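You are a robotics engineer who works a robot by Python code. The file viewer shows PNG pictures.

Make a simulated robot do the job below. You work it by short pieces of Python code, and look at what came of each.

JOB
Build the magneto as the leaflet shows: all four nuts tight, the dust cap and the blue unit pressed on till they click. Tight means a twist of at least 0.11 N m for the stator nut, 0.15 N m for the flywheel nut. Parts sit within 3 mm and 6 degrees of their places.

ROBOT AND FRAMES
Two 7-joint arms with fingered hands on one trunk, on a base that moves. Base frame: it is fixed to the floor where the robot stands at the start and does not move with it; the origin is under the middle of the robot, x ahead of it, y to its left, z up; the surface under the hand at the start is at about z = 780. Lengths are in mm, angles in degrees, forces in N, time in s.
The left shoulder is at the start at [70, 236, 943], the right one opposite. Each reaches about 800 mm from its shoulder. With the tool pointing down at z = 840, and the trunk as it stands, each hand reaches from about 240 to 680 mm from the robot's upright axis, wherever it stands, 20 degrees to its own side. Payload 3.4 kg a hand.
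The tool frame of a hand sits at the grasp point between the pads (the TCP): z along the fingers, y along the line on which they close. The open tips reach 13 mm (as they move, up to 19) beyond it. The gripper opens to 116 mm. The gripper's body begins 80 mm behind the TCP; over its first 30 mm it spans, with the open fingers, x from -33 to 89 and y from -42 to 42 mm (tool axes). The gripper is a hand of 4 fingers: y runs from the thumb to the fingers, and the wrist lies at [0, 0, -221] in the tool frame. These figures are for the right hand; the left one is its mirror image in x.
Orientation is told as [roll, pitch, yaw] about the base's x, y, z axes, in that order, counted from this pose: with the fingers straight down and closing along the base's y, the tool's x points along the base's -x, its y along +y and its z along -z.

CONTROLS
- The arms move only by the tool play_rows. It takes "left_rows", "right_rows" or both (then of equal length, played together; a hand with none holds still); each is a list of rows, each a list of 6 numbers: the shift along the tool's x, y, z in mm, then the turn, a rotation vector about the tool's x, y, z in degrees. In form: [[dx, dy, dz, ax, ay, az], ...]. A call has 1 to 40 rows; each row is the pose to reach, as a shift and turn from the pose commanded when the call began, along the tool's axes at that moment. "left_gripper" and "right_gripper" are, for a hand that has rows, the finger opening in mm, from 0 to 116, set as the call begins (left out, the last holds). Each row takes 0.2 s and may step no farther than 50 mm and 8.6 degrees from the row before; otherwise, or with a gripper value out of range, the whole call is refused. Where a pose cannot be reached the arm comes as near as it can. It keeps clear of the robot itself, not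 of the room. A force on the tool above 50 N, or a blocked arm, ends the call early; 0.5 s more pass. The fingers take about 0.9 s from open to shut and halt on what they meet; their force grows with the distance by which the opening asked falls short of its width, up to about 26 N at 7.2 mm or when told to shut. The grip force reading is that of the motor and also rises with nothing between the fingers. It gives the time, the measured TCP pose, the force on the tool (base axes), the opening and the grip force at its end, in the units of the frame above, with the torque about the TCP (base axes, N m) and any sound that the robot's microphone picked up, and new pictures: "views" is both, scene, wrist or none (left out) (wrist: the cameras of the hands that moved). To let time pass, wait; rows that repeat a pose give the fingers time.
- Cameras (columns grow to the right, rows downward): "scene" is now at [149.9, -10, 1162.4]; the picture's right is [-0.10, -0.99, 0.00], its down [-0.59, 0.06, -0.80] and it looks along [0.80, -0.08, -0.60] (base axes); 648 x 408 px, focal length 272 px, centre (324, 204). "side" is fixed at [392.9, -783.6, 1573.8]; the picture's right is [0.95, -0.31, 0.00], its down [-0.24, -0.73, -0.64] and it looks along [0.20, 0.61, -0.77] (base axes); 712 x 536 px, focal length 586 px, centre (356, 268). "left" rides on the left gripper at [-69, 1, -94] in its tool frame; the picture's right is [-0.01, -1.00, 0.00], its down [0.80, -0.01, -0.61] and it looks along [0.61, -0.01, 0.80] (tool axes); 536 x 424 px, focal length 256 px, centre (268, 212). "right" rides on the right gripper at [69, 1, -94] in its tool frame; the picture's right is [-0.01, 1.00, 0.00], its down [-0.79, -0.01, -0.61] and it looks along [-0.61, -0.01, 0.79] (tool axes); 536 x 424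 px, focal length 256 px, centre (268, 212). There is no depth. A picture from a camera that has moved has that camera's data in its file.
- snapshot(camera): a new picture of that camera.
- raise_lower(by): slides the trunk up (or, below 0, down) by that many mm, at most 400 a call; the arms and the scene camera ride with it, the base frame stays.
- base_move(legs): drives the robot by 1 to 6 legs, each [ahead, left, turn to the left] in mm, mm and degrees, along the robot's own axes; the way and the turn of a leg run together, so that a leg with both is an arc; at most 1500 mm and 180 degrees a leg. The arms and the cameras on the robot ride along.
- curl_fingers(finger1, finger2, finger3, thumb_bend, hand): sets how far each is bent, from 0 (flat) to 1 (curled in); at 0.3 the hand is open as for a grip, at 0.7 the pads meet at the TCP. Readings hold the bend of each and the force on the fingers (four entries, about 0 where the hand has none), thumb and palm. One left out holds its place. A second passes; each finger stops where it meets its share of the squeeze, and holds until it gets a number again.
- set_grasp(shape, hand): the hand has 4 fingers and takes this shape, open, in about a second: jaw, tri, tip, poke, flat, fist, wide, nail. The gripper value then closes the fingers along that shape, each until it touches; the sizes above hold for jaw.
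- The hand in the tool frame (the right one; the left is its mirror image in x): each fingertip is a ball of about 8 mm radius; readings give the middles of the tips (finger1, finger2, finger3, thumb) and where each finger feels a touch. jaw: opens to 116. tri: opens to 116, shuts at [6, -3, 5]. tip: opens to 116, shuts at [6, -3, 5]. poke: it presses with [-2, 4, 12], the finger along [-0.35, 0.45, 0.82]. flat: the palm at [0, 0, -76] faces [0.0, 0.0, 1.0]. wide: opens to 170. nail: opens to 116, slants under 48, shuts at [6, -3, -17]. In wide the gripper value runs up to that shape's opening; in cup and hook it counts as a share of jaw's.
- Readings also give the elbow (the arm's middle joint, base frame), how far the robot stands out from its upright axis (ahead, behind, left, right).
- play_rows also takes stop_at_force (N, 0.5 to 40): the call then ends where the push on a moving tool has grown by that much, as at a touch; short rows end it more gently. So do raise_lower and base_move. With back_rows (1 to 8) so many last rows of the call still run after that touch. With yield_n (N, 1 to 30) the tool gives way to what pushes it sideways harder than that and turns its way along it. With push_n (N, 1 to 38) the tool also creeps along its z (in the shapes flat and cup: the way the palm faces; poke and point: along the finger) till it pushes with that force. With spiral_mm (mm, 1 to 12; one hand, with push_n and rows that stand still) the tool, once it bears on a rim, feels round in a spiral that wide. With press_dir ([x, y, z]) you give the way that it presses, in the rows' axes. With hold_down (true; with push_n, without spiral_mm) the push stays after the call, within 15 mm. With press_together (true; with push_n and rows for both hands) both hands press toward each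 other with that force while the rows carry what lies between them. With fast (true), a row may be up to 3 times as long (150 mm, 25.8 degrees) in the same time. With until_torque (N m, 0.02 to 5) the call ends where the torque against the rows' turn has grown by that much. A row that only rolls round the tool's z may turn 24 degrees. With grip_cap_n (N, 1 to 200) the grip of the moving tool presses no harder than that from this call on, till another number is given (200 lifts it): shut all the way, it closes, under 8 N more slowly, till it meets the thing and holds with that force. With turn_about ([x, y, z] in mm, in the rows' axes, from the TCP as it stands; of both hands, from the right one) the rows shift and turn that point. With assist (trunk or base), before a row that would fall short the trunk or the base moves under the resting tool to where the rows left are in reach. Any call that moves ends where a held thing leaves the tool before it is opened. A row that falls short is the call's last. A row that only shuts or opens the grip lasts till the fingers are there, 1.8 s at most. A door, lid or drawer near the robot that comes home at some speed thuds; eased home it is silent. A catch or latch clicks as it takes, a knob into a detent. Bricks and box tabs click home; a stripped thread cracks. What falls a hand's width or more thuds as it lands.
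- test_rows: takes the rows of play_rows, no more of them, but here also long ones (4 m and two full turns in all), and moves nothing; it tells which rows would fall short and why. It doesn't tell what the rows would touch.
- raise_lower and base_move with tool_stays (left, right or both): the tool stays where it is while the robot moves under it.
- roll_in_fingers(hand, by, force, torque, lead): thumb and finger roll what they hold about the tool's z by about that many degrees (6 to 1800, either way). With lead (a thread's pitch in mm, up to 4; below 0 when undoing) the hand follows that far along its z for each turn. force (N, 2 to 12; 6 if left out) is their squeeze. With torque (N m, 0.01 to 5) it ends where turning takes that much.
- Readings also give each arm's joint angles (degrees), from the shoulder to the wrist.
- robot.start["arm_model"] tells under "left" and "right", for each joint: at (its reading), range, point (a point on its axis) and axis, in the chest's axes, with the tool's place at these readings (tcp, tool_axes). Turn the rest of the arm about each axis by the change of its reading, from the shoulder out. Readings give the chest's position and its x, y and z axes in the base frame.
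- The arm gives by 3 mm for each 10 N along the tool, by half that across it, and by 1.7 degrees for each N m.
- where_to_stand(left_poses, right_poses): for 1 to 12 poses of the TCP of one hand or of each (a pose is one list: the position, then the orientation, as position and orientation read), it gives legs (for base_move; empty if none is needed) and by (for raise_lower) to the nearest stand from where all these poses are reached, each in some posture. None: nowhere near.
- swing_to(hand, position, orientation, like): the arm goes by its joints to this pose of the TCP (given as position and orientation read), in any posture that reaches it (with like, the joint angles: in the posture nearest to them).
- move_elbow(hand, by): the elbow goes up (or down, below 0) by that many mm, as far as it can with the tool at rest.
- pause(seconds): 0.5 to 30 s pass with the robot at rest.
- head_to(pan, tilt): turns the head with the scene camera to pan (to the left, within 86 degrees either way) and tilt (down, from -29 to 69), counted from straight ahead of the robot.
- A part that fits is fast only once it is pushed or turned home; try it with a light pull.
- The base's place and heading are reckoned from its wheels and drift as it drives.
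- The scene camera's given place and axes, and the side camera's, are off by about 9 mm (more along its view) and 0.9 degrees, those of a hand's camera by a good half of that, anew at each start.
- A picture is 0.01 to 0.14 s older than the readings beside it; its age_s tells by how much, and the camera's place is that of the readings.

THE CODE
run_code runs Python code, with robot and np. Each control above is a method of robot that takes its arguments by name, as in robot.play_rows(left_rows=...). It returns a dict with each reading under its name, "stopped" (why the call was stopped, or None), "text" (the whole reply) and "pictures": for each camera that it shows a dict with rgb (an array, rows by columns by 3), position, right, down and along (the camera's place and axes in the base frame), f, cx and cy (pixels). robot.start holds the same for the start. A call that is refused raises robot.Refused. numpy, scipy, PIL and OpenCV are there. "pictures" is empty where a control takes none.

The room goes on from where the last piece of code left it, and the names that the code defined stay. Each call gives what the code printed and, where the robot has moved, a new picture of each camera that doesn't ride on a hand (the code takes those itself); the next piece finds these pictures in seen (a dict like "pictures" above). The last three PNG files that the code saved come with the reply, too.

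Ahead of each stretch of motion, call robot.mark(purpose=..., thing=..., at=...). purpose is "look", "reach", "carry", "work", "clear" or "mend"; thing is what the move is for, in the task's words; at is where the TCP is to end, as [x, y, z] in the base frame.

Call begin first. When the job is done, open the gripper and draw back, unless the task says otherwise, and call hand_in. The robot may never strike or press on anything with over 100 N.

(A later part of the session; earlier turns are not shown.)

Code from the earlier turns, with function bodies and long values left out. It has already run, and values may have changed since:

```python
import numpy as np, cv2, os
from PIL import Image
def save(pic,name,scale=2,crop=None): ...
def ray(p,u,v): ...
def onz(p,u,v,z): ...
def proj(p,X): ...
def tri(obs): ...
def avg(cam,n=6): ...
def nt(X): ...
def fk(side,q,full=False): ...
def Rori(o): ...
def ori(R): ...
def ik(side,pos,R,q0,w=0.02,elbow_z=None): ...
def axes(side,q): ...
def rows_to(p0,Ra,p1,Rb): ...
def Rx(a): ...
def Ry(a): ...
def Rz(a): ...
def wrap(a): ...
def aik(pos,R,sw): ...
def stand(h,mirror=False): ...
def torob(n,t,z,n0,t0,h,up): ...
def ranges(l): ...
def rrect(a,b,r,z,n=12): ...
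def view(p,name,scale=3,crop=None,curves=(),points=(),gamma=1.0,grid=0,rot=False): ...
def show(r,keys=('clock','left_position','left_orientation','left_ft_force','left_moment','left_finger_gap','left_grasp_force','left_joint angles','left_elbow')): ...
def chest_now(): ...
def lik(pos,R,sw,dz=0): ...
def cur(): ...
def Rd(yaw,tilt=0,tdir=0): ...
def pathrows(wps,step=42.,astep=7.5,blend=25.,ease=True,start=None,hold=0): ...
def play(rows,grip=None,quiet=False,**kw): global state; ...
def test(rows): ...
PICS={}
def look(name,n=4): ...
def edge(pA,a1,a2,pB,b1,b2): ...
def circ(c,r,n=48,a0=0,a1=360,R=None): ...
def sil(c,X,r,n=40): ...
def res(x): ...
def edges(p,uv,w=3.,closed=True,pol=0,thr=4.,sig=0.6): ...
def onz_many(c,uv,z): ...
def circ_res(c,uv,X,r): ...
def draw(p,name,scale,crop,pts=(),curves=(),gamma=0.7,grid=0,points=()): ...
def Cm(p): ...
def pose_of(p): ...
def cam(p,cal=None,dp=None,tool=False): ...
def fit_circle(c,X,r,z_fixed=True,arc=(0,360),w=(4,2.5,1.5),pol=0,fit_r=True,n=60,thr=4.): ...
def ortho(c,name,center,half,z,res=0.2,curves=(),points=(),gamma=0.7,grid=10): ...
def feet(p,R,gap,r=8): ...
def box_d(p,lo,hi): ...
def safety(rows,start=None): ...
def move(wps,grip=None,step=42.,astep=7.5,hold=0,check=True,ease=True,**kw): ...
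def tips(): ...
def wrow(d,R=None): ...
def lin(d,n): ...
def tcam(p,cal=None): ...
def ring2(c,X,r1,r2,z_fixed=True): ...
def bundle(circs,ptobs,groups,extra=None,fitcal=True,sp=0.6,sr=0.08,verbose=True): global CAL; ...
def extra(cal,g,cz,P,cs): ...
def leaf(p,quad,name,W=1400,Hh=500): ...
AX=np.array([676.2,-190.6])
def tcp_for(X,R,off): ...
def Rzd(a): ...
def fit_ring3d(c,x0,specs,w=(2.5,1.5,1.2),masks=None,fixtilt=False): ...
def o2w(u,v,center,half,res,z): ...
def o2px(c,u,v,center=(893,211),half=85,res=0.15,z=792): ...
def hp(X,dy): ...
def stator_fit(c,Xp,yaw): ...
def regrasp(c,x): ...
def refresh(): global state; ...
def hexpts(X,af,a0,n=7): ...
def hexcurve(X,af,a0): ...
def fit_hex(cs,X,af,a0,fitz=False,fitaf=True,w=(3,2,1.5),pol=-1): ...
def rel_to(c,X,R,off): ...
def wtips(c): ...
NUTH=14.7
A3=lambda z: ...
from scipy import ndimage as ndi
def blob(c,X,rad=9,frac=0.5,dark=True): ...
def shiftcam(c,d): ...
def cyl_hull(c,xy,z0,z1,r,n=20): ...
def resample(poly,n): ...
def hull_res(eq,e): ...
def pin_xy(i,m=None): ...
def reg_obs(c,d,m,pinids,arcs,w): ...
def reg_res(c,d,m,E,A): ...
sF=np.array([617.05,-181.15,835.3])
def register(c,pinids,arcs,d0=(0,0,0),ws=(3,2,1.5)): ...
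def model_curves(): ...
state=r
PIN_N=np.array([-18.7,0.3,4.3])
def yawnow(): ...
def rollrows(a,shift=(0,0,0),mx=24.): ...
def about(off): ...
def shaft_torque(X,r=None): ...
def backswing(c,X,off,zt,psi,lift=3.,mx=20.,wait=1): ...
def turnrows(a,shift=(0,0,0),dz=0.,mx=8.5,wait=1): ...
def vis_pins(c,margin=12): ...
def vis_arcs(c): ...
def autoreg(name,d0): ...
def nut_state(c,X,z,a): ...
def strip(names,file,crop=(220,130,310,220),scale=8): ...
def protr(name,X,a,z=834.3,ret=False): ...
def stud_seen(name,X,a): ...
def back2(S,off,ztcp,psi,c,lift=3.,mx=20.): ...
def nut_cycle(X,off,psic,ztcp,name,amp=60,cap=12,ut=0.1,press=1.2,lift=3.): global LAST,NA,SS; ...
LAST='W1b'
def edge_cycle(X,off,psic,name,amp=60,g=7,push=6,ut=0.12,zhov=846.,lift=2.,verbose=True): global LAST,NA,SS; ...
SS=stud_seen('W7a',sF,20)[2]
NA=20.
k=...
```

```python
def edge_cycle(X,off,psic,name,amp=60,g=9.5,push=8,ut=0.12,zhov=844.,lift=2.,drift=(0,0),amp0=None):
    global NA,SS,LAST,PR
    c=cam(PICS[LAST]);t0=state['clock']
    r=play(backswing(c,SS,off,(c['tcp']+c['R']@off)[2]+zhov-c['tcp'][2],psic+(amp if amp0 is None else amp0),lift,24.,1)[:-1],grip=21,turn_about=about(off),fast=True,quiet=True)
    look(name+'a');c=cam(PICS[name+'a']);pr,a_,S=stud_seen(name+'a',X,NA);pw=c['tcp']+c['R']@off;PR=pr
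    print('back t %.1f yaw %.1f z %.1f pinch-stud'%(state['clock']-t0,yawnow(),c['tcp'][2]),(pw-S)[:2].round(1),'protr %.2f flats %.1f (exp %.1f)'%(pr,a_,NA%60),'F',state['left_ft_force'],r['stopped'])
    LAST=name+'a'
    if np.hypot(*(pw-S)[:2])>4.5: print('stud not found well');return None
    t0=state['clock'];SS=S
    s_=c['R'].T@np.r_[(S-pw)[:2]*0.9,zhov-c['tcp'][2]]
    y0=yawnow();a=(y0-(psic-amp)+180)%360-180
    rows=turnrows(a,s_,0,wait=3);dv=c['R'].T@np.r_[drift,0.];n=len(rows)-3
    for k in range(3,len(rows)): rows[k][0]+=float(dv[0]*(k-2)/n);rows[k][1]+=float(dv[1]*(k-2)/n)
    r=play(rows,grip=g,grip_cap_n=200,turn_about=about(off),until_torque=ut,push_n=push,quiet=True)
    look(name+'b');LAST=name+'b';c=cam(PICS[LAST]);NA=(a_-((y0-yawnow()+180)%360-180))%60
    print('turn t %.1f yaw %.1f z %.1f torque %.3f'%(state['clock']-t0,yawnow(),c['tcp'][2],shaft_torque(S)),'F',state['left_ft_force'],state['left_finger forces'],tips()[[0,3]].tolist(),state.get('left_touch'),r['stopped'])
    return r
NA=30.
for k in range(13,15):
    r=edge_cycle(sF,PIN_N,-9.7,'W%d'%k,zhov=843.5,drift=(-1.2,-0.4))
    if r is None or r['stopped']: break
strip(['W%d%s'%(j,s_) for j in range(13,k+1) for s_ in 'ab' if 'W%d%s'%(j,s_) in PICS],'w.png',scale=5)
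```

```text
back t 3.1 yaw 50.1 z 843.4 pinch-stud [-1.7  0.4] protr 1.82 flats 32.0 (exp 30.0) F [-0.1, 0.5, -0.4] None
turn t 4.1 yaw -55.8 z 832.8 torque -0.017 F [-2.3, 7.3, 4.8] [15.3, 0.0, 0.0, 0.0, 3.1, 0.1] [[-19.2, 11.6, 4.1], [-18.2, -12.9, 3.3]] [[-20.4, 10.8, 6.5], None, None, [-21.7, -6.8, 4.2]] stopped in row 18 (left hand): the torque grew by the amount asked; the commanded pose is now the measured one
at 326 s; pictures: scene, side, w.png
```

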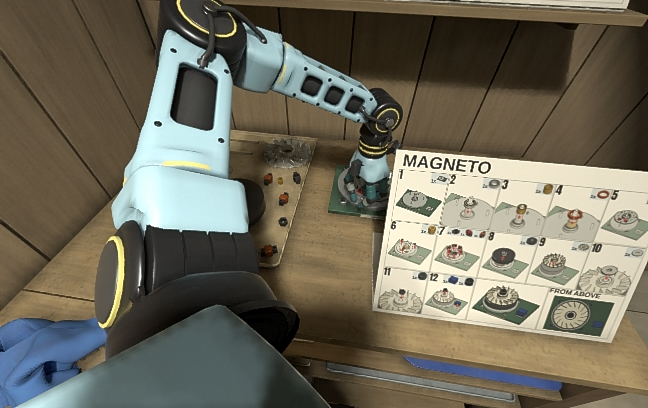

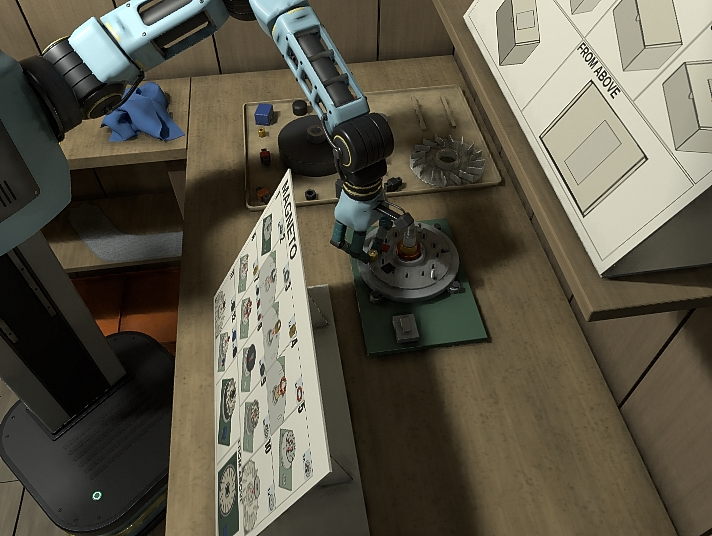

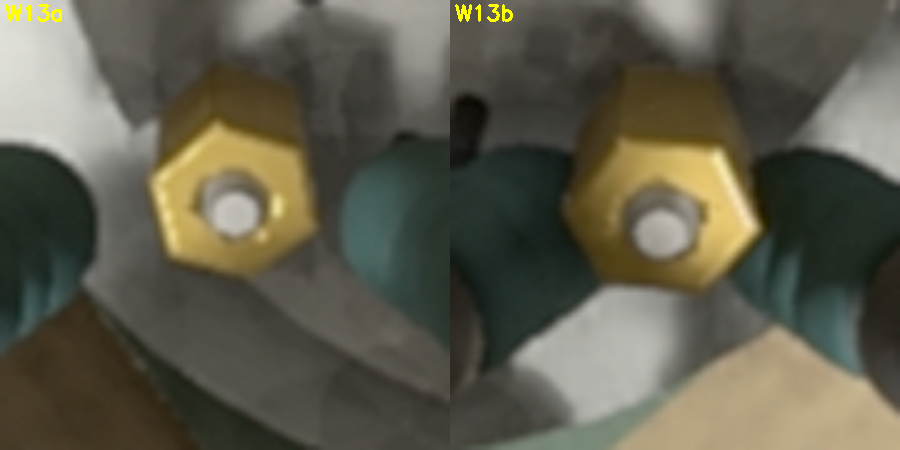

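```python
def low_cycle(X,off,psic,name,a0=21,a1=-21,ztcp=836.,ut=0.16,cap=200,step=4.,lift=0.,wait=1):
    global NA,SS,LAST,PR
    c=cam(PICS[LAST]);t0=state['clock']
    r=play(backswing(c,SS,off,(c['tcp']+c['R']@off)[2]+ztcp-c['tcp'][2],psic+a0,lift,16.,wait),grip=21,turn_about=about(off),fast=True,quiet=True)
    look(name+'a');c=cam(PICS[name+'a']);pr,a_,S=stud_seen(name+'a',X,NA);pw=c['tcp']+c['R']@off;PR=pr
    print('back t %.1f yaw %.1f z %.1f pinch-stud'%(state['clock']-t0,yawnow(),c['tcp'][2]),(pw-S)[:2].round(1),'protr %.2f flats %.1f (exp %.1f)'%(pr,a_,NA%60),'lead %.0f'%((a_-yawnow()-90+30)%60-30),'F',state['left_ft_force'],r['stopped'])
    LAST=name+'a'
    if np.hypot(*(pw-S)[:2])>4.5: print('stud not found well');return None
    t0=state['clock'];SS=S
    s_=c['R'].T@np.r_[(S-pw)[:2]*0.9,(ztcp-c['tcp'][2])*0.8]
    y0=yawnow();a=(y0-(psic+a1)+180)%360-180
    rows=turnrows(a,s_,0,mx=step,wait=3);rows+=[rows[-1]]*2
    r=play(rows,grip=0,grip_cap_n=cap,turn_about=about(off),until_torque=ut,quiet=True)
    look(name+'b');LAST=name+'b';c=cam(PICS[LAST]);NA=(a_-((y0-yawnow()+180)%360-180))%60
    pr,a2,S2=stud_seen(LAST,X,NA)
    print('turn t %.1f yaw %.1f z %.1f torque %.3f'%(state['clock']-t0,yawnow(),c['tcp'][2],shaft_torque(c['tcp']+c['R']@off)),'flats %.1f (exp %.1f)'%(a2,NA),'F',state['left_ft_force'],state.get('left_mean force'),'M',state['left_moment'],state['left_finger forces'],tips()[[0,3]].tolist(),state.get('left_touch'),r['stopped'])
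    return r
NA=2.
r=low_cycle(sF,PIN_N,-9.7,'W14',lift=3.)
strip(['W13b','W14a','W14b'],'w.png',scale=5)
```

```text
back t 4.1 yaw 11.6 z 834.4 pinch-stud [ 0.8 -0.8] protr 2.24 flats 58.1 (exp 2.0) lead 17 F [-1.2, -1.0, 0.2] None
turn t 3.3 yaw -23.8 z 834.5 torque 0.275 flats 40.7 (exp 22.7) F [2.7, -5.1, 0.5] None M [0.02, 0.04, 0.2] [54.6, 0.0, 0.0, 0.0, 30.1, 0.0] [[-20.2, 10.3, 3.0], [-20.5, -10.3, 4.2]] [[-19.9, 10.2, 5.6], None, None, [-18.9, -6.1, 4.1]] stopped in row 14 (left hand): the torque grew by the amount asked; the commanded pose is now the measured one
at 334 s; pictures: scene, side, w.png
```

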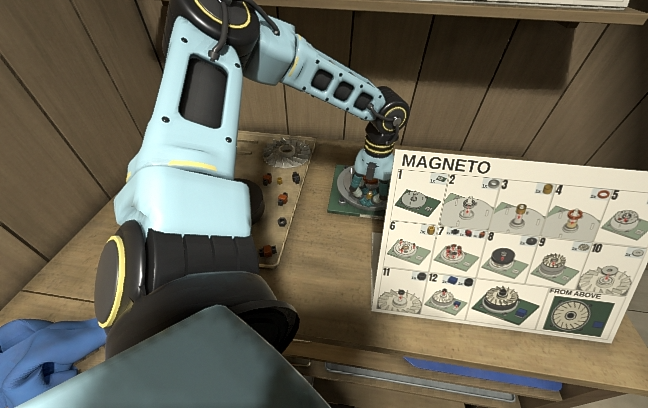

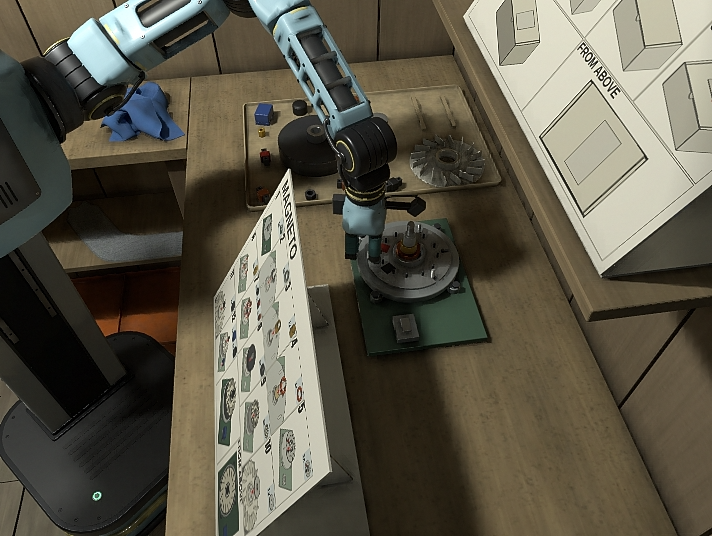

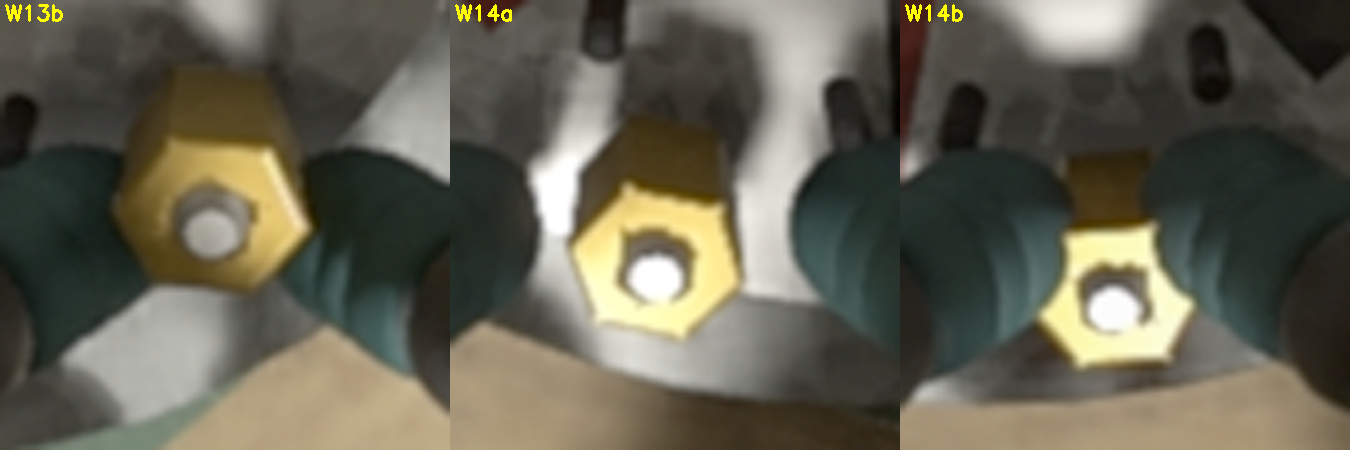

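```python
print([k for k in state if 'sound' in k.lower() or 'hear' in k.lower()], [l for l in state['text'].split('\n') if 'sound' in l.lower()])
c=cam(PICS[LAST]);pr,a_,S=stud_seen(LAST,sF,40);print(pr,a_,S,SS)
NA=40.7;SS=S
r=play(backswing(c,SS,PIN_N,(c['tcp']+c['R']@PIN_N)[2]+836.3-c['tcp'][2],6.,0.,16.,2),grip=21,turn_about=about(PIN_N),fast=True,grip_cap_n=18)
look('W15a');LAST='W15a';c=cam(PICS[LAST]);pr,a_,S=stud_seen(LAST,sF,40);pw=c['tcp']+c['R']@PIN_N
print(pr,a_,(pw-S).round(1),state['left_finger forces'])
c2,d=autoreg('W15a',np.array([0,0,-1.5]))
view(c2,'w.png',scale=6,crop=(180,100,360,240),curves=[hexcurve([sF[0],sF[1],816.2],13.2,a_),hexcurve([sF[0],sF[1],830.9],13.2,a_)]+model_curves(),gamma=0.6)
s=avg('side',6);view(s,'side.png',scale=10,crop=(350,230,420,290),gamma=0.7)
```

```text
[] []
1.869239560878782 40.75 [ 618.09 -180.82  836.8 ] [ 617.24 -180.93  836.8 ]
stopped: None | clock 336.8 | position [597.6, -183.7, 836.4] | orientation [0.4, -0.3, 5.7] | ft_force [-0.3, 0.2, -0.3] | moment [0.06, 0.0, 0.02] | finger_gap 21.2 | grasp_force 0.1 | joint angles [-37.3, 128.1, 10.5, 97.1, -60.0, 57.5, -11.1] | elbow [496.9, 63.1, 1212.9]
    left joints allow a turn about the tool's z of : [160.0, -190.0]
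2.1639029719125347 41.35 [-1.4  0.4 -4.4] [0.0, 0.0, 0.0, 0.1, 0.1, 0.0]
reg [-1.38  0.13 -0.43] med 0.22 n [23, 24, 24, 24, 24, 15] 32
at 337 s; pictures: scene, side, w.png, side.png
```

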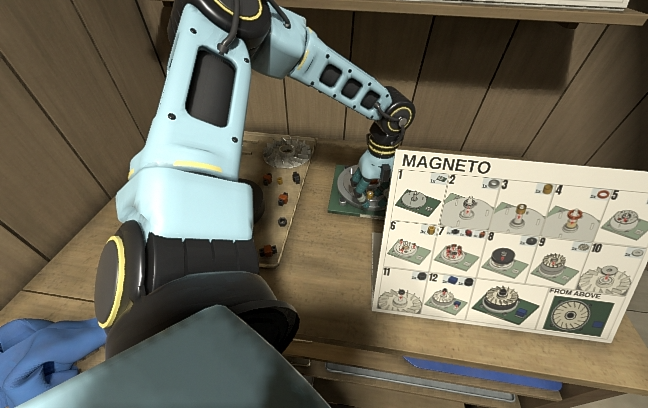

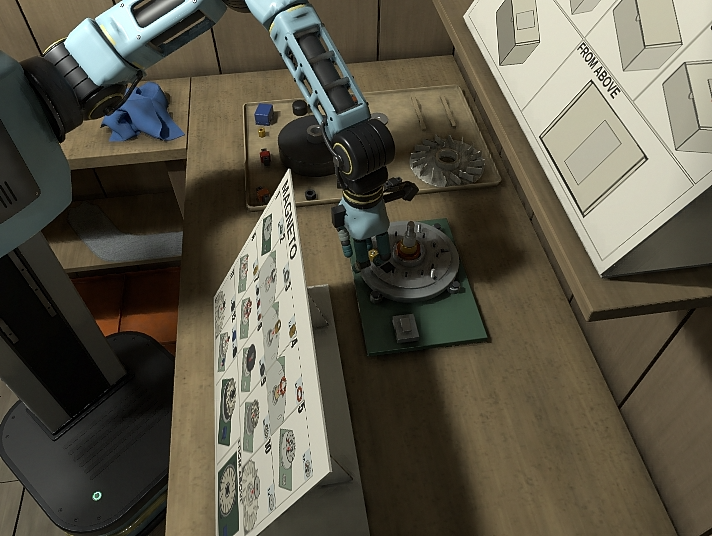

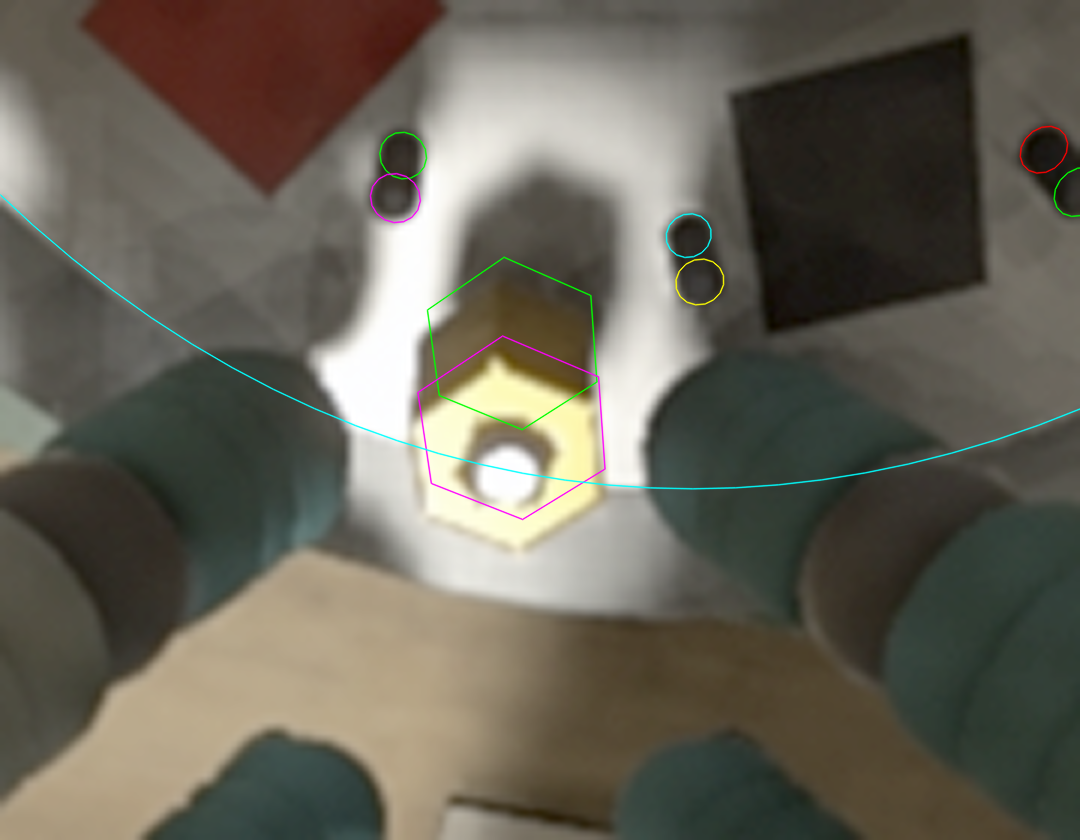

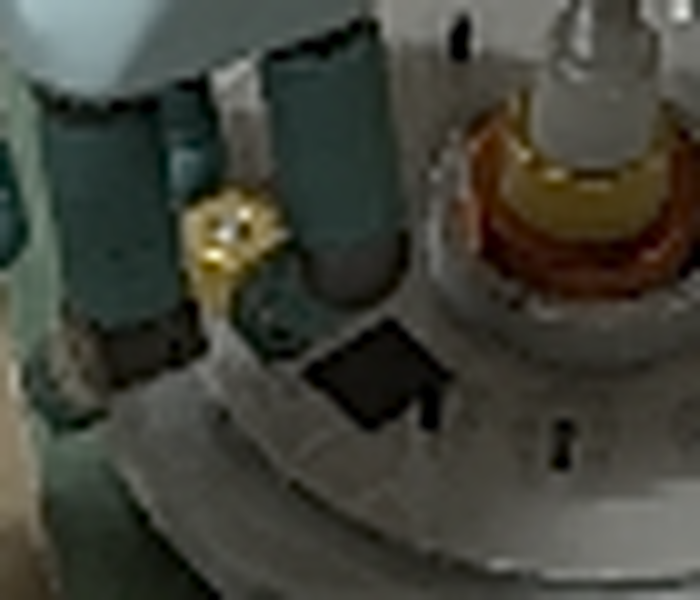

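```python
def low_turn(X,off,name,a,ztcp=836.,ut=0.14,cap=18,step=3.,gain=0.7,wait=3):
    global NA,SS,LAST
    c=cam(PICS[LAST]);pr,a_,S=stud_seen(LAST,X,NA);pw=c['tcp']+c['R']@off;SS=S;t0=state['clock']
    s_=c['R'].T@np.r_[(S-pw)[:2]*gain,(ztcp-c['tcp'][2])*0.8];y0=yawnow()
    rows=turnrows(a,s_,0,mx=step,wait=wait);rows+=[rows[-1]]*3
    r=play(rows,grip=0,grip_cap_n=cap,turn_about=about(off),until_torque=ut,quiet=True)
    look(name);LAST=name;c=cam(PICS[LAST]);NA=(a_-((y0-yawnow()+180)%360-180))%60
    pr,a2,S2=stud_seen(LAST,X,NA)
    print('turn t %.1f yaw %.1f z %.1f torque %.3f'%(state['clock']-t0,yawnow(),c['tcp'][2],shaft_torque(c['tcp']+c['R']@off)),'flats %.1f -> %.1f (exp %.1f)'%(a_,a2,NA),'F',state['left_ft_force'],state.get('left_mean force'),'M',state['left_moment'],state['left_finger forces'],tips()[[0,3]].tolist(),state.get('left_touch'),r['stopped'])
    for l in r['text'].split('\n'):
        if any(w in l.lower() for w in ('sound','crack','click','thud','hear')): print('!!',l)
    NA=a2
    return r
NA=41.3
r=low_turn(sF,PIN_N,'W15b',24,ztcp=835.5)
strip(['W15a','W15b'],'w.png',scale=6)
```

```text
turn t 3.2 yaw -18.0 z 834.6 torque -0.001 flats 41.4 -> 20.6 (exp 17.7) F [-0.3, 3.4, 0.6] [0.46, 2.85, 0.09] M [0.05, 0.02, 0.06] [17.4, 0.0, 0.1, 0.0, 14.4, 0.0] [[-19.3, 12.2, 3.7], [-19.2, -12.3, 2.3]] [[-19.2, 6.9, 4.1], None, None, [-18.1, -7.6, 3.0]] None
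at 340 s; pictures: scene, side, w.png
```

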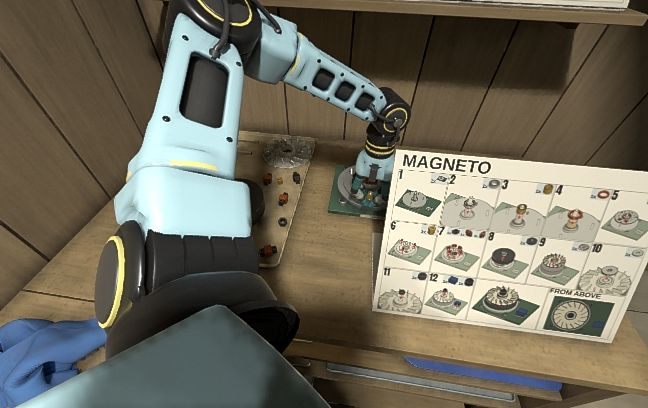

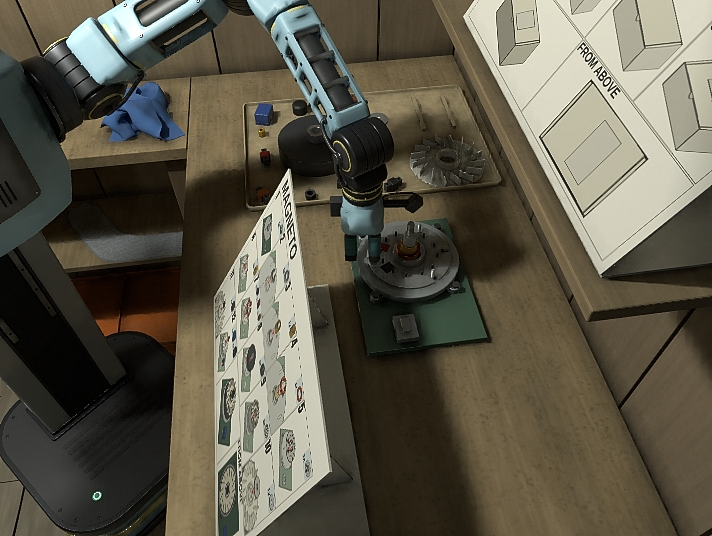

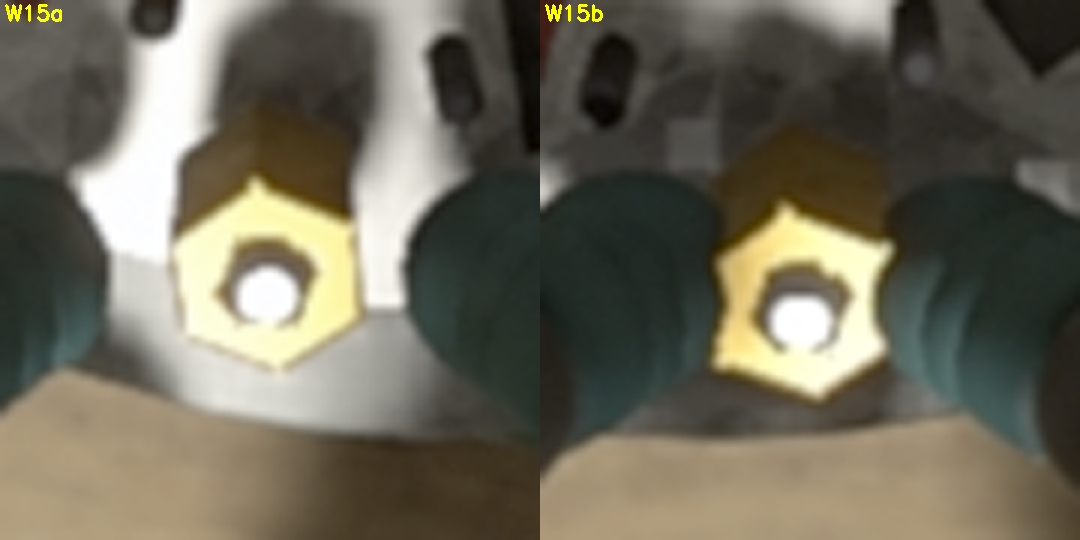

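```python
def sounds(r):
    for l in r['text'].split('\n'):
        if any(w in l.lower() for w in ('sound','crack','click','thud','hear')): print('!!',l)
def hi_cycle(X,off,psic,name,amp=60,g=8,ut=0.13,z=839.8,zhov=843.,lift=0.,drift=(0,0),slack=10):
    global NA,SS,LAST,PR
    c=cam(PICS[LAST]);t0=state['clock']
    e_=(psic+amp+90-NA+slack)%60-slack;psi=psic+amp-max(e_,-3)
    r=play(backswing(c,SS,off,(c['tcp']+c['R']@off)[2]+zhov-c['tcp'][2],psi,lift,24.,1)[:-1],grip=21,turn_about=about(off),fast=True,quiet=True)
    look(name+'a');c=cam(PICS[name+'a']);pr,a_,S=stud_seen(name+'a',X,NA);pw=c['tcp']+c['R']@off;PR=pr
    print('back t %.1f yaw %.1f z %.1f pinch-stud'%(state['clock']-t0,yawnow(),c['tcp'][2]),(pw-S)[:2].round(1),'protr %.2f flats %.1f (exp %.1f)'%(pr,a_,NA%60),'F',state['left_ft_force'],r['stopped'])
    LAST=name+'a';lag=(a_-NA+30)%60-30;NA=a_
    if np.hypot(*(pw-S)[:2])>4.5: print('stud not found well');return None
    SS=S
    if abs(lag)>14: print('nut did not follow');return None
    t0=state['clock']
    s_=c['R'].T@np.r_[(S-pw)[:2]*0.85,z-c['tcp'][2]]
    y0=yawnow();a=(y0-(psic-amp)+180)%360-180
    rows=turnrows(a,s_,0.3,wait=2);dv=c['R'].T@np.r_[drift,0.];n=len(rows)-2
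    for k in range(2,len(rows)): rows[k][0]+=float(dv[0]*(k-1)/n);rows[k][1]+=float(dv[1]*(k-1)/n)
    r=play(rows,grip=g,grip_cap_n=18,turn_about=about(off),until_torque=ut,quiet=True);sounds(r)
    look(name+'b');LAST=name+'b';c=cam(PICS[LAST]);NA=(a_-((y0-yawnow()+180)%360-180))%60
    pr,a2,S2=stud_seen(LAST,X,NA)
    print('turn t %.1f yaw %.1f z %.1f torque %.3f flats %.1f (exp %.1f)'%(state['clock']-t0,yawnow(),c['tcp'][2],shaft_torque(c['tcp']+c['R']@off),a2,NA),'F',state['left_ft_force'],state['left_finger forces'],tips()[[0,3]].tolist(),state.get('left_touch'),r['stopped'])
    return r
for k in range(16,18):
    r=hi_cycle(sF,PIN_N,-9.7,'W%d'%k,drift=(-0.8,-0.3))
    if r is None or r['stopped']: break
strip(['W%d%s'%(j,s_) for j in range(16,k+1) for s_ in 'ab' if 'W%d%s'%(j,s_) in PICS],'w.png',scale=5)
```

```text
back t 2.3 yaw 50.4 z 843.7 pinch-stud [ 1.6 -0.7] protr 2.26 flats 19.6 (exp 20.6) F [0.1, -0.1, 0.7] None
turn t 3.9 yaw -69.7 z 842.3 torque 0.006 flats 30.9 (exp 19.5) F [1.5, 1.0, 3.1] [4.4, 0.1, 0.0, 0.0, 3.2, 0.0] [[-19.2, 12.8, 3.3], [-18.8, -11.7, 5.1]] [[-19.3, 8.0, 6.6], None, None, [-18.0, -7.0, 6.8]] None
back t 2.7 yaw 49.4 z 840.7 pinch-stud [-0.3 -0.4] protr 2.53 flats 30.9 (exp 19.5) F [-0.3, -0.4, 0.1] None
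turn t 4.8 yaw -69.5 z 841.5 torque -0.005 flats 36.9 (exp 32.1) F [2.1, -0.3, 6.7] [8.3, 0.1, 0.0, 0.0, 10.0, 0.0] [[-19.2, 6.5, 1.0], [-18.7, -6.9, 0.4]] [[-19.2, 6.5, 10.4], None, None, [-16.8, -7.2, 9.0]] None
at 354 s; pictures: scene, side, w.png
```

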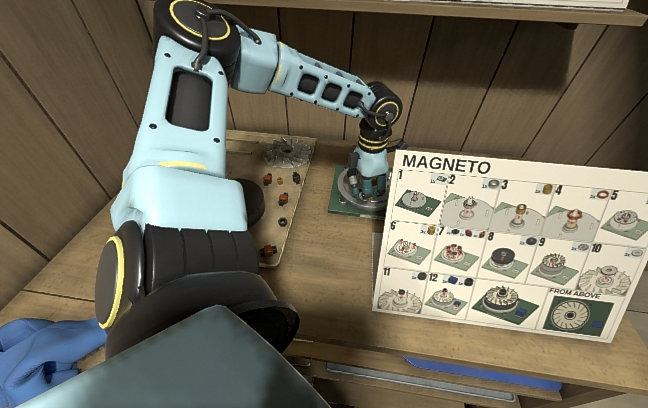

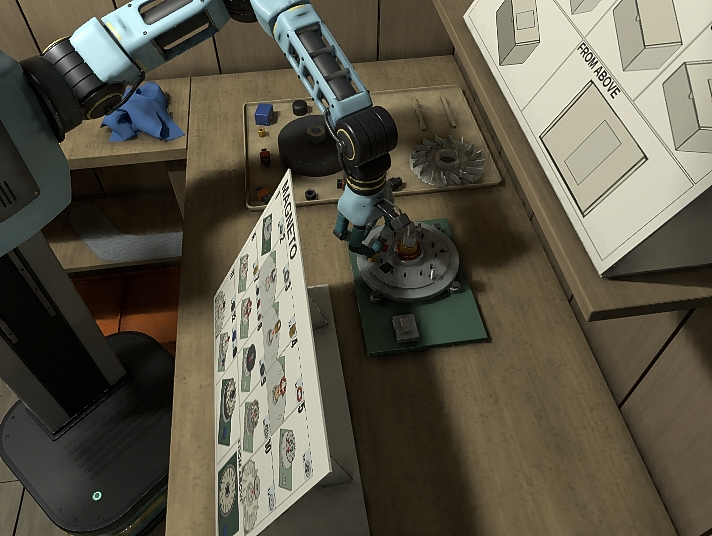

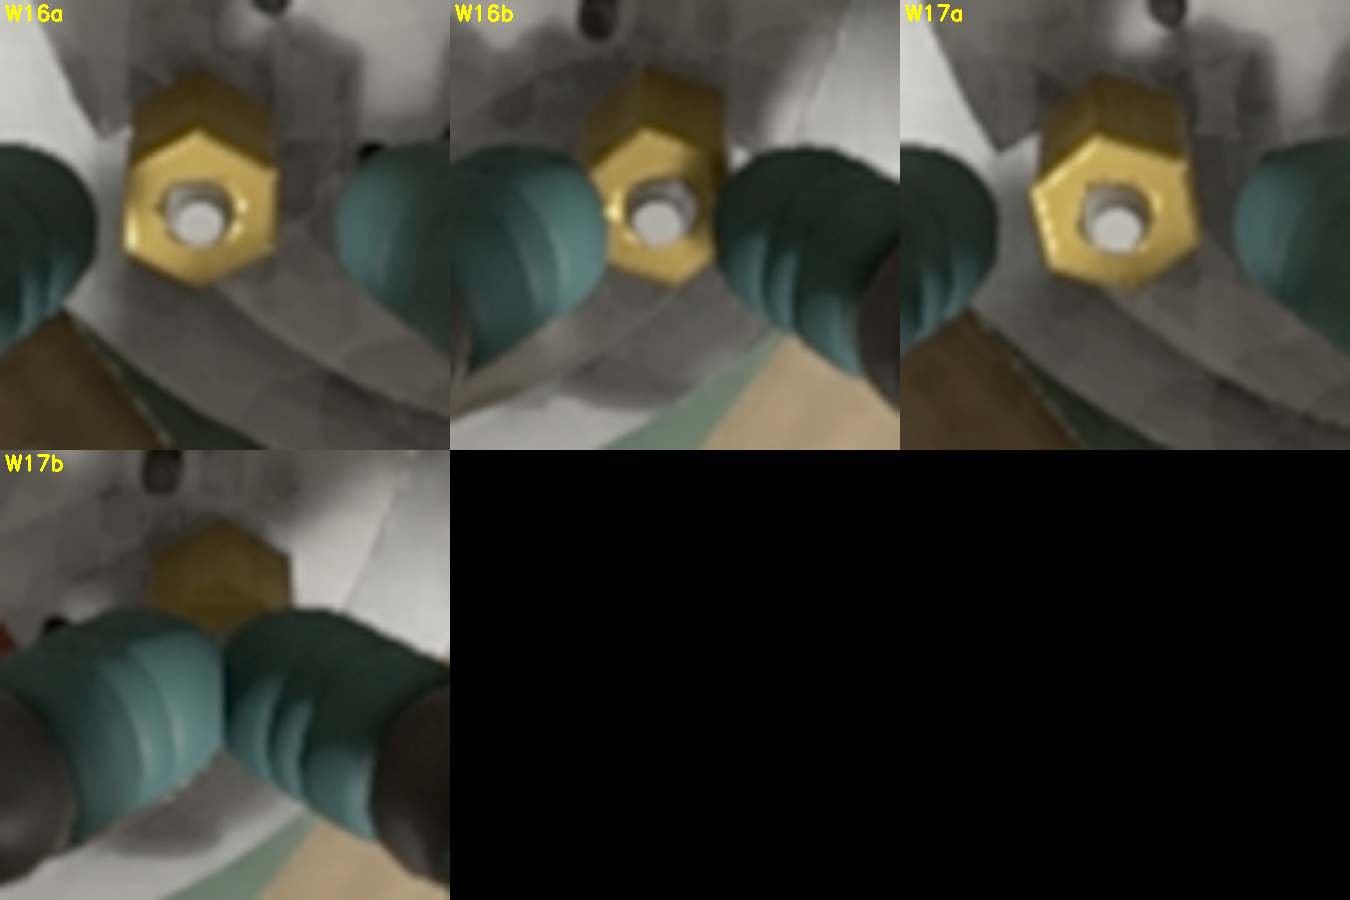

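```python
def to_centre(X,off,psi,name,z=834.5,lift=0.,grip=21,wait=1):
    global NA,SS,LAST,PR
    c=cam(PICS[LAST]);pw=c['tcp']+c['R']@off
    dw=np.r_[(SS-pw)[:2],z-c['tcp'][2]];s_=c['R'].T@dw;a=-((psi-yawnow()+180)%360-180);n=max(int(np.ceil(abs(a)/20.)),1)
    up=np.r_[s_[:2],-lift]
    rows=[[0.]*6]*wait+[[*map(float,up),0,0,float(a*k/n)] for k in range(1,n+1)]+[[*map(float,(up+s_)/2),0,0,float(a)],[*map(float,s_),0,0,float(a)]]
    r=play(rows,grip=grip,turn_about=about(off),fast=True,quiet=True)
    return seen_nut(X,off,name,r)
def seen_nut(X,off,name,r,tries=True):
    global NA,SS,LAST,PR
    look(name);LAST=name;c=cam(PICS[name])
    best=None
    for a0 in ((NA,NA+15,NA+30,NA+45) if tries else (NA,)):
        pr,a_,S=stud_seen(name,X,a0%60)
        Pn,k=hexpts([S[0],S[1],S[2]-pr],13.5,a_);e,ok=edges(c,proj(c,Pn),1.5,pol=0,thr=5);sc=np.sum(ok&(np.linalg.norm(e-proj(c,Pn),axis=1)<0.9))
        if best is None or sc>best[0]: best=(sc,pr,a_,S)
    sc,PR,NA,S=best;pw=c['tcp']+c['R']@off
    if np.hypot(*(pw-S)[:2])<5: SS=S
    print(name,'t %.1f yaw %.1f z %.1f pinch-stud'%(state['clock'],yawnow(),c['tcp'][2]),(pw-S)[:2].round(1),'protr %.2f flats %.1f (%d)'%(PR,NA,sc),'F',state['left_ft_force'],state['left_finger forces'],r['stopped']);sounds(r)
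    return r
def spin(X,off,name,n=1,z=834.5,R=12.6,half=18.8):
    """run the nut down with the tip that lies clockwise-first of its outer side; hand keeps its yaw"""
    c=cam(PICS[LAST]);pw=c['tcp']+c['R']@off
    out=np.r_[SS[:2]-AX[:2],0];out/=np.linalg.norm(out);rt=np.cross([0,0,1.],out)   # clockwise path runs rt -> out -> -rt
    ball=pw+rt*half
    pol_=lambda R_,t:(R_*np.cos(np.radians(t)),R_*np.sin(np.radians(t)))
    cyc=[pol_(R+0.3,-5),pol_(R,18),pol_(R,42),pol_(R,66),pol_(R,90),(-5,R),(-10,R+0.4),(-9,19.5),(6,19.5),(16.5,12),(half,0)]
    rows=[]
    for k in range(n):
        for r_1,o_1 in cyc:
            dw=np.r_[(SS+rt*r_1+out*o_1-ball)[:2],z-c['tcp'][2]];rows.append([*map(float,c['R'].T@dw),0,0,0])
    r=play(rows,quiet=True)
    return seen_nut(X,off,name,r)
r=to_centre(sF,PIN_N,-9.7,'X0')
if abs(cam(PICS[LAST])['tcp'][2]-834.5)<3: r=spin(sF,PIN_N,'X1')
strip(['X0','X1'],'w.png',scale=6)
```

```text
X0 t 356.3 yaw -9.6 z 832.9 pinch-stud [21.   9.6] protr 8.36 flats 55.7 (7) F [0.2, -0.6, 1.6] [0.5, 0.0, 0.0, 0.0, 0.5, 0.1] None
X1 t 359.0 yaw -9.8 z 833.0 pinch-stud [ 22.9 -36.7] protr 0.31 flats 28.2 (7) F [0.0, -0.3, -0.3] [0.0, 0.0, 0.1, 0.1, 0.0, 0.0] None
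at 359 s; pictures: scene, side, w.png
```

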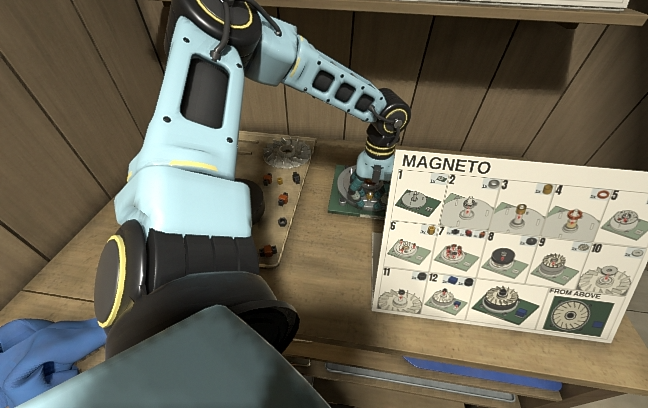

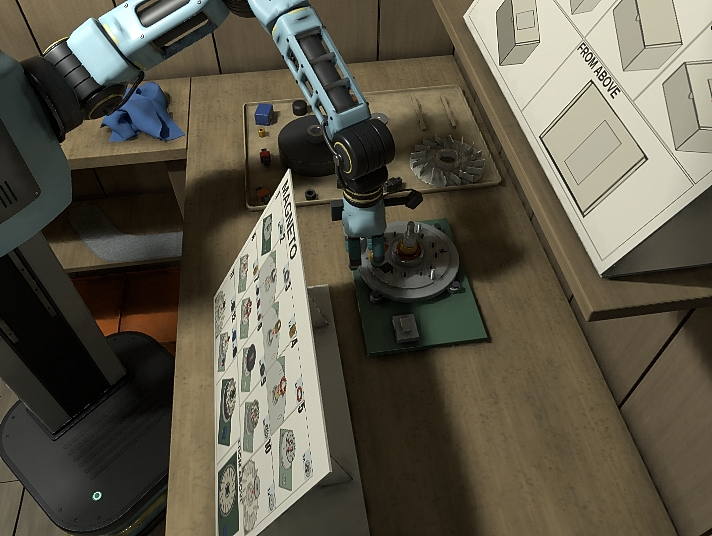

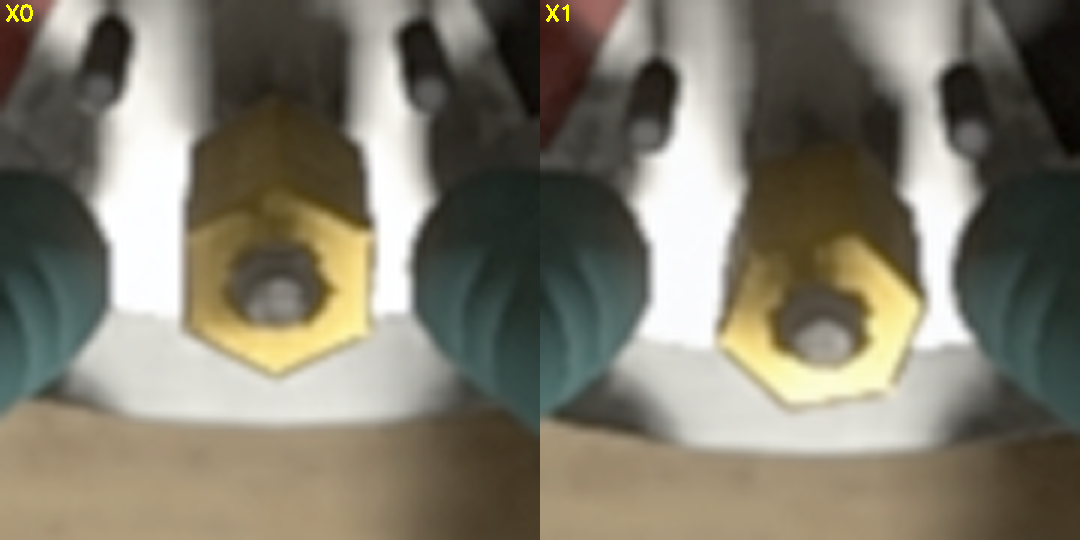

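```python
def prism_uv(c,X,af,a,h=NUTH):
    return np.vstack([proj(c,hexcurve(X,af,a)),proj(c,hexcurve(np.array(X)-[0,0,h],af,a))])
def find_nut(c,X0,ztop,af=13.3,h=NUTH,rng=5.):
    """hex nut by its colour mask: returns centre of the top face at ztop and the flats' azimuth"""
    im=c['rgb'].astype(float);u,v=proj(c,np.r_[X0[:2],ztop]);u0,v0=int(u)-40,int(v)-48;K=4
    w=cv2.resize(im[v0:v0+84,u0:u0+80],None,fx=K,fy=K,interpolation=cv2.INTER_CUBIC)
    sat=(w[...,0]-w[...,2])/(w[...,0]+8.);m=np.clip((sat-0.17)/0.12,0,1)*(w[...,1]>0.62*w[...,0])*(w[...,1]<1.08*w[...,0])
    m=ndi.grey_closing(m,size=(3,3))-0.5
    def sc(x):
        uv=(prism_uv(c,[x[0],x[1],ztop],af,x[2],h)-[u0,v0])*K;hh=cv2.convexHull(np.round(uv*16-8).astype(np.int32));M=np.zeros(m.shape,np.uint8);cv2.fillConvexPoly(M,hh,255,cv2.LINE_AA,4)
        return float((M/255.*m).sum())
    best=max(((sc([X0[0]+dx,X0[1]+dy,0]),dx,dy) for dx in np.arange(-rng,rng+.1,1.) for dy in np.arange(-rng,rng+.1,1.)))
    x=np.array([X0[0]+best[1],X0[1]+best[2],0.]);x[2]=max((sc([x[0],x[1],a]),a) for a in range(0,60,5))[1]
    for st in (0.5,0.25,0.12):
        for it in range(2):
            for j,q in ((0,st),(1,st),(2,st*6)):
                x[j]=max((sc(x+np.eye(3)[j]*q*k),x[j]+q*k) for k in(-2,-1,0,1,2))[1]
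    return np.array([x[0],x[1],ztop]),x[2]%60
def nut_meas(name,X0,ztop,stop=836.2,draw_=False):
    c=cam(PICS[name]);Q,a=find_nut(c,X0,ztop)
    x,res,n=fit_hex([c],Q,13.5,a,w=(2,1.5),pol=0)
    if np.hypot(*(x[:2]-Q[:2]))<1.0 and abs((x[4]-a+30)%60-30)<8: Q=np.array([x[0],x[1],ztop]);a=x[4]%60
    # stud tip: scan the height along the nut's axis for the best ring contrast
    g=ndi.gaussian_filter(c['rgb'].astype(float)[...,2],0.4);best=[]
    for pr in np.arange(-1.5,6.5,0.1):
        val=lambda r_:ndi.map_coordinates(g,(proj(c,circ(Q+[0,0,pr],r_,36))-0.5)[:,::-1].T,order=3)
        dd=val(1.75)-val(2.55);best.append((np.mean(np.clip(dd,-15,np.percentile(dd,70))),pr))
    pr=max(best)[1]
    o=c['position'];v_=Q-o;S=o+v_*((stop-pr-o[2])/v_[2]);S[2]=stop
    if draw_: return view(c,None,scale=8,crop=(235,140,295,205),curves=[hexcurve(Q,13.5,a),circ(Q+[0,0,pr],2.15)],gamma=0.7)
    return pr,a,S
for n_ in ['V8','V10','W1a','W3a','W7a','W10a','W11a','W12a','W13a','W14a','W15a','W16a','W17a','X0','X1']:
    pr,a,S=nut_meas(n_,sF,834.);print(n_,round(pr,2),round(a,1),S.round(1))
Image.fromarray(np.hstack([nut_meas(n_,sF,834.,draw_=True) for n_ in('W17a','X0','X1')])).save('w.png')
```

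```text
V8 -0.6 20.2 [ 616.6 -180.4  836.2]
V10 -0.3 42.7 [ 616.3 -179.8  836.2]
W1a -0.2 48.7 [ 616.1 -180.9  836.2]
W3a 0.5 1.6 [ 616.  -180.8  836.2]
W7a 0.8 1.1 [ 615.9 -180.7  836.2]
W10a 1.2 49.6 [ 615.6 -181.   836.2]
W11a 1.5 50.1 [ 616.4 -181.4  836.2]
W12a 1.9 45.6 [ 616.1 -180.9  836.2]
W13a 1.6 48.5 [ 616.7 -180.4  836.2]
W14a 2.3 58.0 [ 616.9 -181.   836.2]
W15a 3.7 43.5 [ 617.7 -181.7  836.2]
W16a 1.8 52.2 [ 616.8 -180.2  836.2]
W17a 2.4 46.3 [ 617.  -180.5  836.2]
X0 2.0 18.2 [ 616.4 -180.4  836.2]
X1 5.2 7.9 [ 616.8 -181.3  836.2]
at 359 s; pictures: w.png
```

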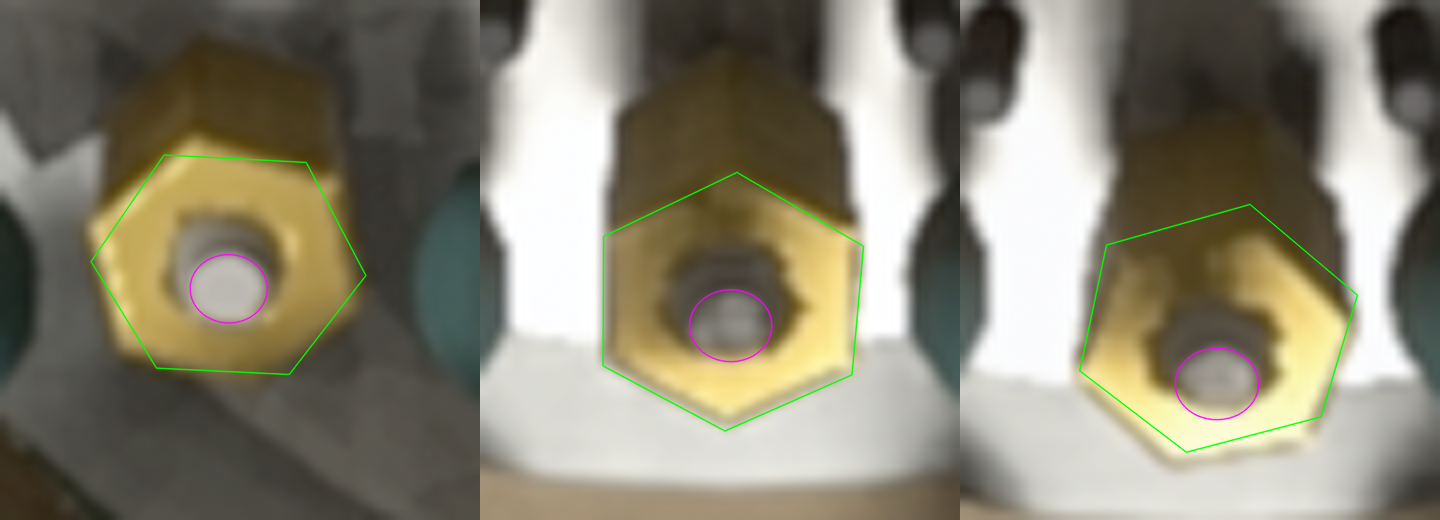

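```python
def find_hex(c,X0,ztop,af=13.3,rng=4.,a0=None):
    """edge search for a hexagon in the plane ztop"""
    res=0.15;half=af*0.62+rng+2
    im=ortho(c,None,X0[:2],half,ztop,res=res,gamma=0.6,grid=0).astype(float);n=im.shape[0]
    ch=np.stack([im.mean(2),1.5*(im[...,0]-im[...,2])],-1)
    gx=np.stack([-ndi.gaussian_filter(ch[...,k],2.0,order=(1,0)) for k in range(2)],-1);gy=np.stack([-ndi.gaussian_filter(ch[...,k],2.0,order=(0,1)) for k in range(2)],-1)
    def score(xs,ys,a,af_):
        Pn,k=hexpts([0,0,0],af_,a,9);an=np.radians(a+60*k)
        ii=(X0[0]+half-(xs[:,None]+Pn[None,:,0]))/res-.5;jj=(X0[1]+half-(ys[:,None]+Pn[None,:,1]))/res-.5
        tot=0
        for q in range(2):
            a_=ndi.map_coordinates(gx[...,q],[ii,jj],order=1);b_=ndi.map_coordinates(gy[...,q],[ii,jj],order=1)
            nrm=np.abs(a_*np.cos(an)+b_*np.sin(an));tan=np.abs(-a_*np.sin(an)+b_*np.cos(an));tot=tot+np.clip(nrm-1.5*tan,0,None)**2
        return np.mean(tot**0.25,1)
    g=np.arange(-rng,rng+.01,0.4);xs,ys=[v.ravel() for v in np.meshgrid(X0[0]+g,X0[1]+g)]
    best=max((s_.max(),xs[s_.argmax()],ys[s_.argmax()],a,f_) for a in (range(0,60,4) if a0 is None else a0+np.arange(-12,13,4)) for f_ in (af-0.3,af+0.4) for s_ in [score(xs,ys,a,f_)])
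    g=np.arange(-.5,.51,0.1);xs,ys=[v.ravel() for v in np.meshgrid(best[1]+g,best[2]+g)]
    best=max((s_.max(),xs[s_.argmax()],ys[s_.argmax()],a,f_) for a in best[3]+np.arange(-3,3.1,1) for f_ in af+np.arange(-0.6,1.0,0.25) for s_ in [score(xs,ys,a,f_)])
    return np.array([best[1],best[2],ztop]),best[3]%60,best[4],best[0]
def nut_meas(name,X0,ztop,stop=836.2,draw_=False,af=13.3,rs=2.15):
    c=cam(PICS[name]);Q,a,af_,sc=find_hex(c,X0,ztop,af)
    g=ndi.gaussian_filter(c['rgb'].astype(float)[...,2],0.4);best=[]
    for pr in np.arange(-1.5,6.5,0.1):
        val=lambda r_:ndi.map_coordinates(g,(proj(c,circ(Q+[0,0,pr],r_,36))-0.5)[:,::-1].T,order=3)
        dd=val(rs-0.4)-val(rs+0.4);best.append((np.mean(np.clip(dd,-15,np.percentile(dd,70))),pr))
    pr=max(best)[1]
    o=c['position'];v_=Q-o;S=o+v_*((stop-pr-o[2])/v_[2]);S[2]=stop
    if draw_: return view(c,None,scale=8,crop=(235,140,295,205),curves=[hexcurve(Q,af_,a),circ(Q+[0,0,pr],rs)],gamma=0.7)
    return pr,a,S,af_,sc
for n_ in ['V8','V10','W1a','W3a','W7a','W10a','W11a','W12a','W13a','W14a','W15a','W16a','W17a','X0','X1']:
    pr,a,S,af_,sc=nut_meas(n_,sF,834.);print(n_,round(pr,2),round(a,1),S.round(1),round(af_,2),round(sc,2))
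Image.fromarray(np.hstack([nut_meas(n_,sF,834.,draw_=True) for n_ in('W17a','X0','X1')])).save('w.png')
```

```text
V8 -1.4 21.0 [ 616.6 -180.3  836.2] 14.2 2.92
V10 -0.7 10.0 [ 616.2 -179.6  836.2] 14.2 2.98
W1a -0.5 21.0 [ 616.1 -180.8  836.2] 14.2 3.35
W3a 0.6 20.0 [ 615.8 -180.8  836.2] 14.2 3.44
W7a 0.8 21.0 [ 615.8 -180.6  836.2] 14.2 3.23
W10a 1.1 27.0 [ 615.6 -180.9  836.2] 14.2 3.29
W11a 1.4 37.0 [ 616.4 -181.3  836.2] 14.2 3.07
W12a 1.8 45.0 [ 616.1 -180.9  836.2] 13.95 3.09
W13a 1.6 32.0 [ 616.6 -180.3  836.2] 14.2 3.28
W14a 2.3 58.0 [ 616.9 -181.1  836.2] 13.2 3.42
W15a 2.3 42.0 [ 617.5 -181.2  836.2] 12.95 3.32
W16a 2.0 20.0 [ 616.5 -180.1  836.2] 14.2 3.12
W17a 2.5 30.0 [ 616.8 -180.4  836.2] 13.95 3.33
X0 2.6 20.0 [ 616.4 -180.4  836.2] 13.45 3.24
X1 4.0 3.0 [ 616.7 -180.7  836.2] 13.45 2.77
at 359 s; pictures: w.png
```

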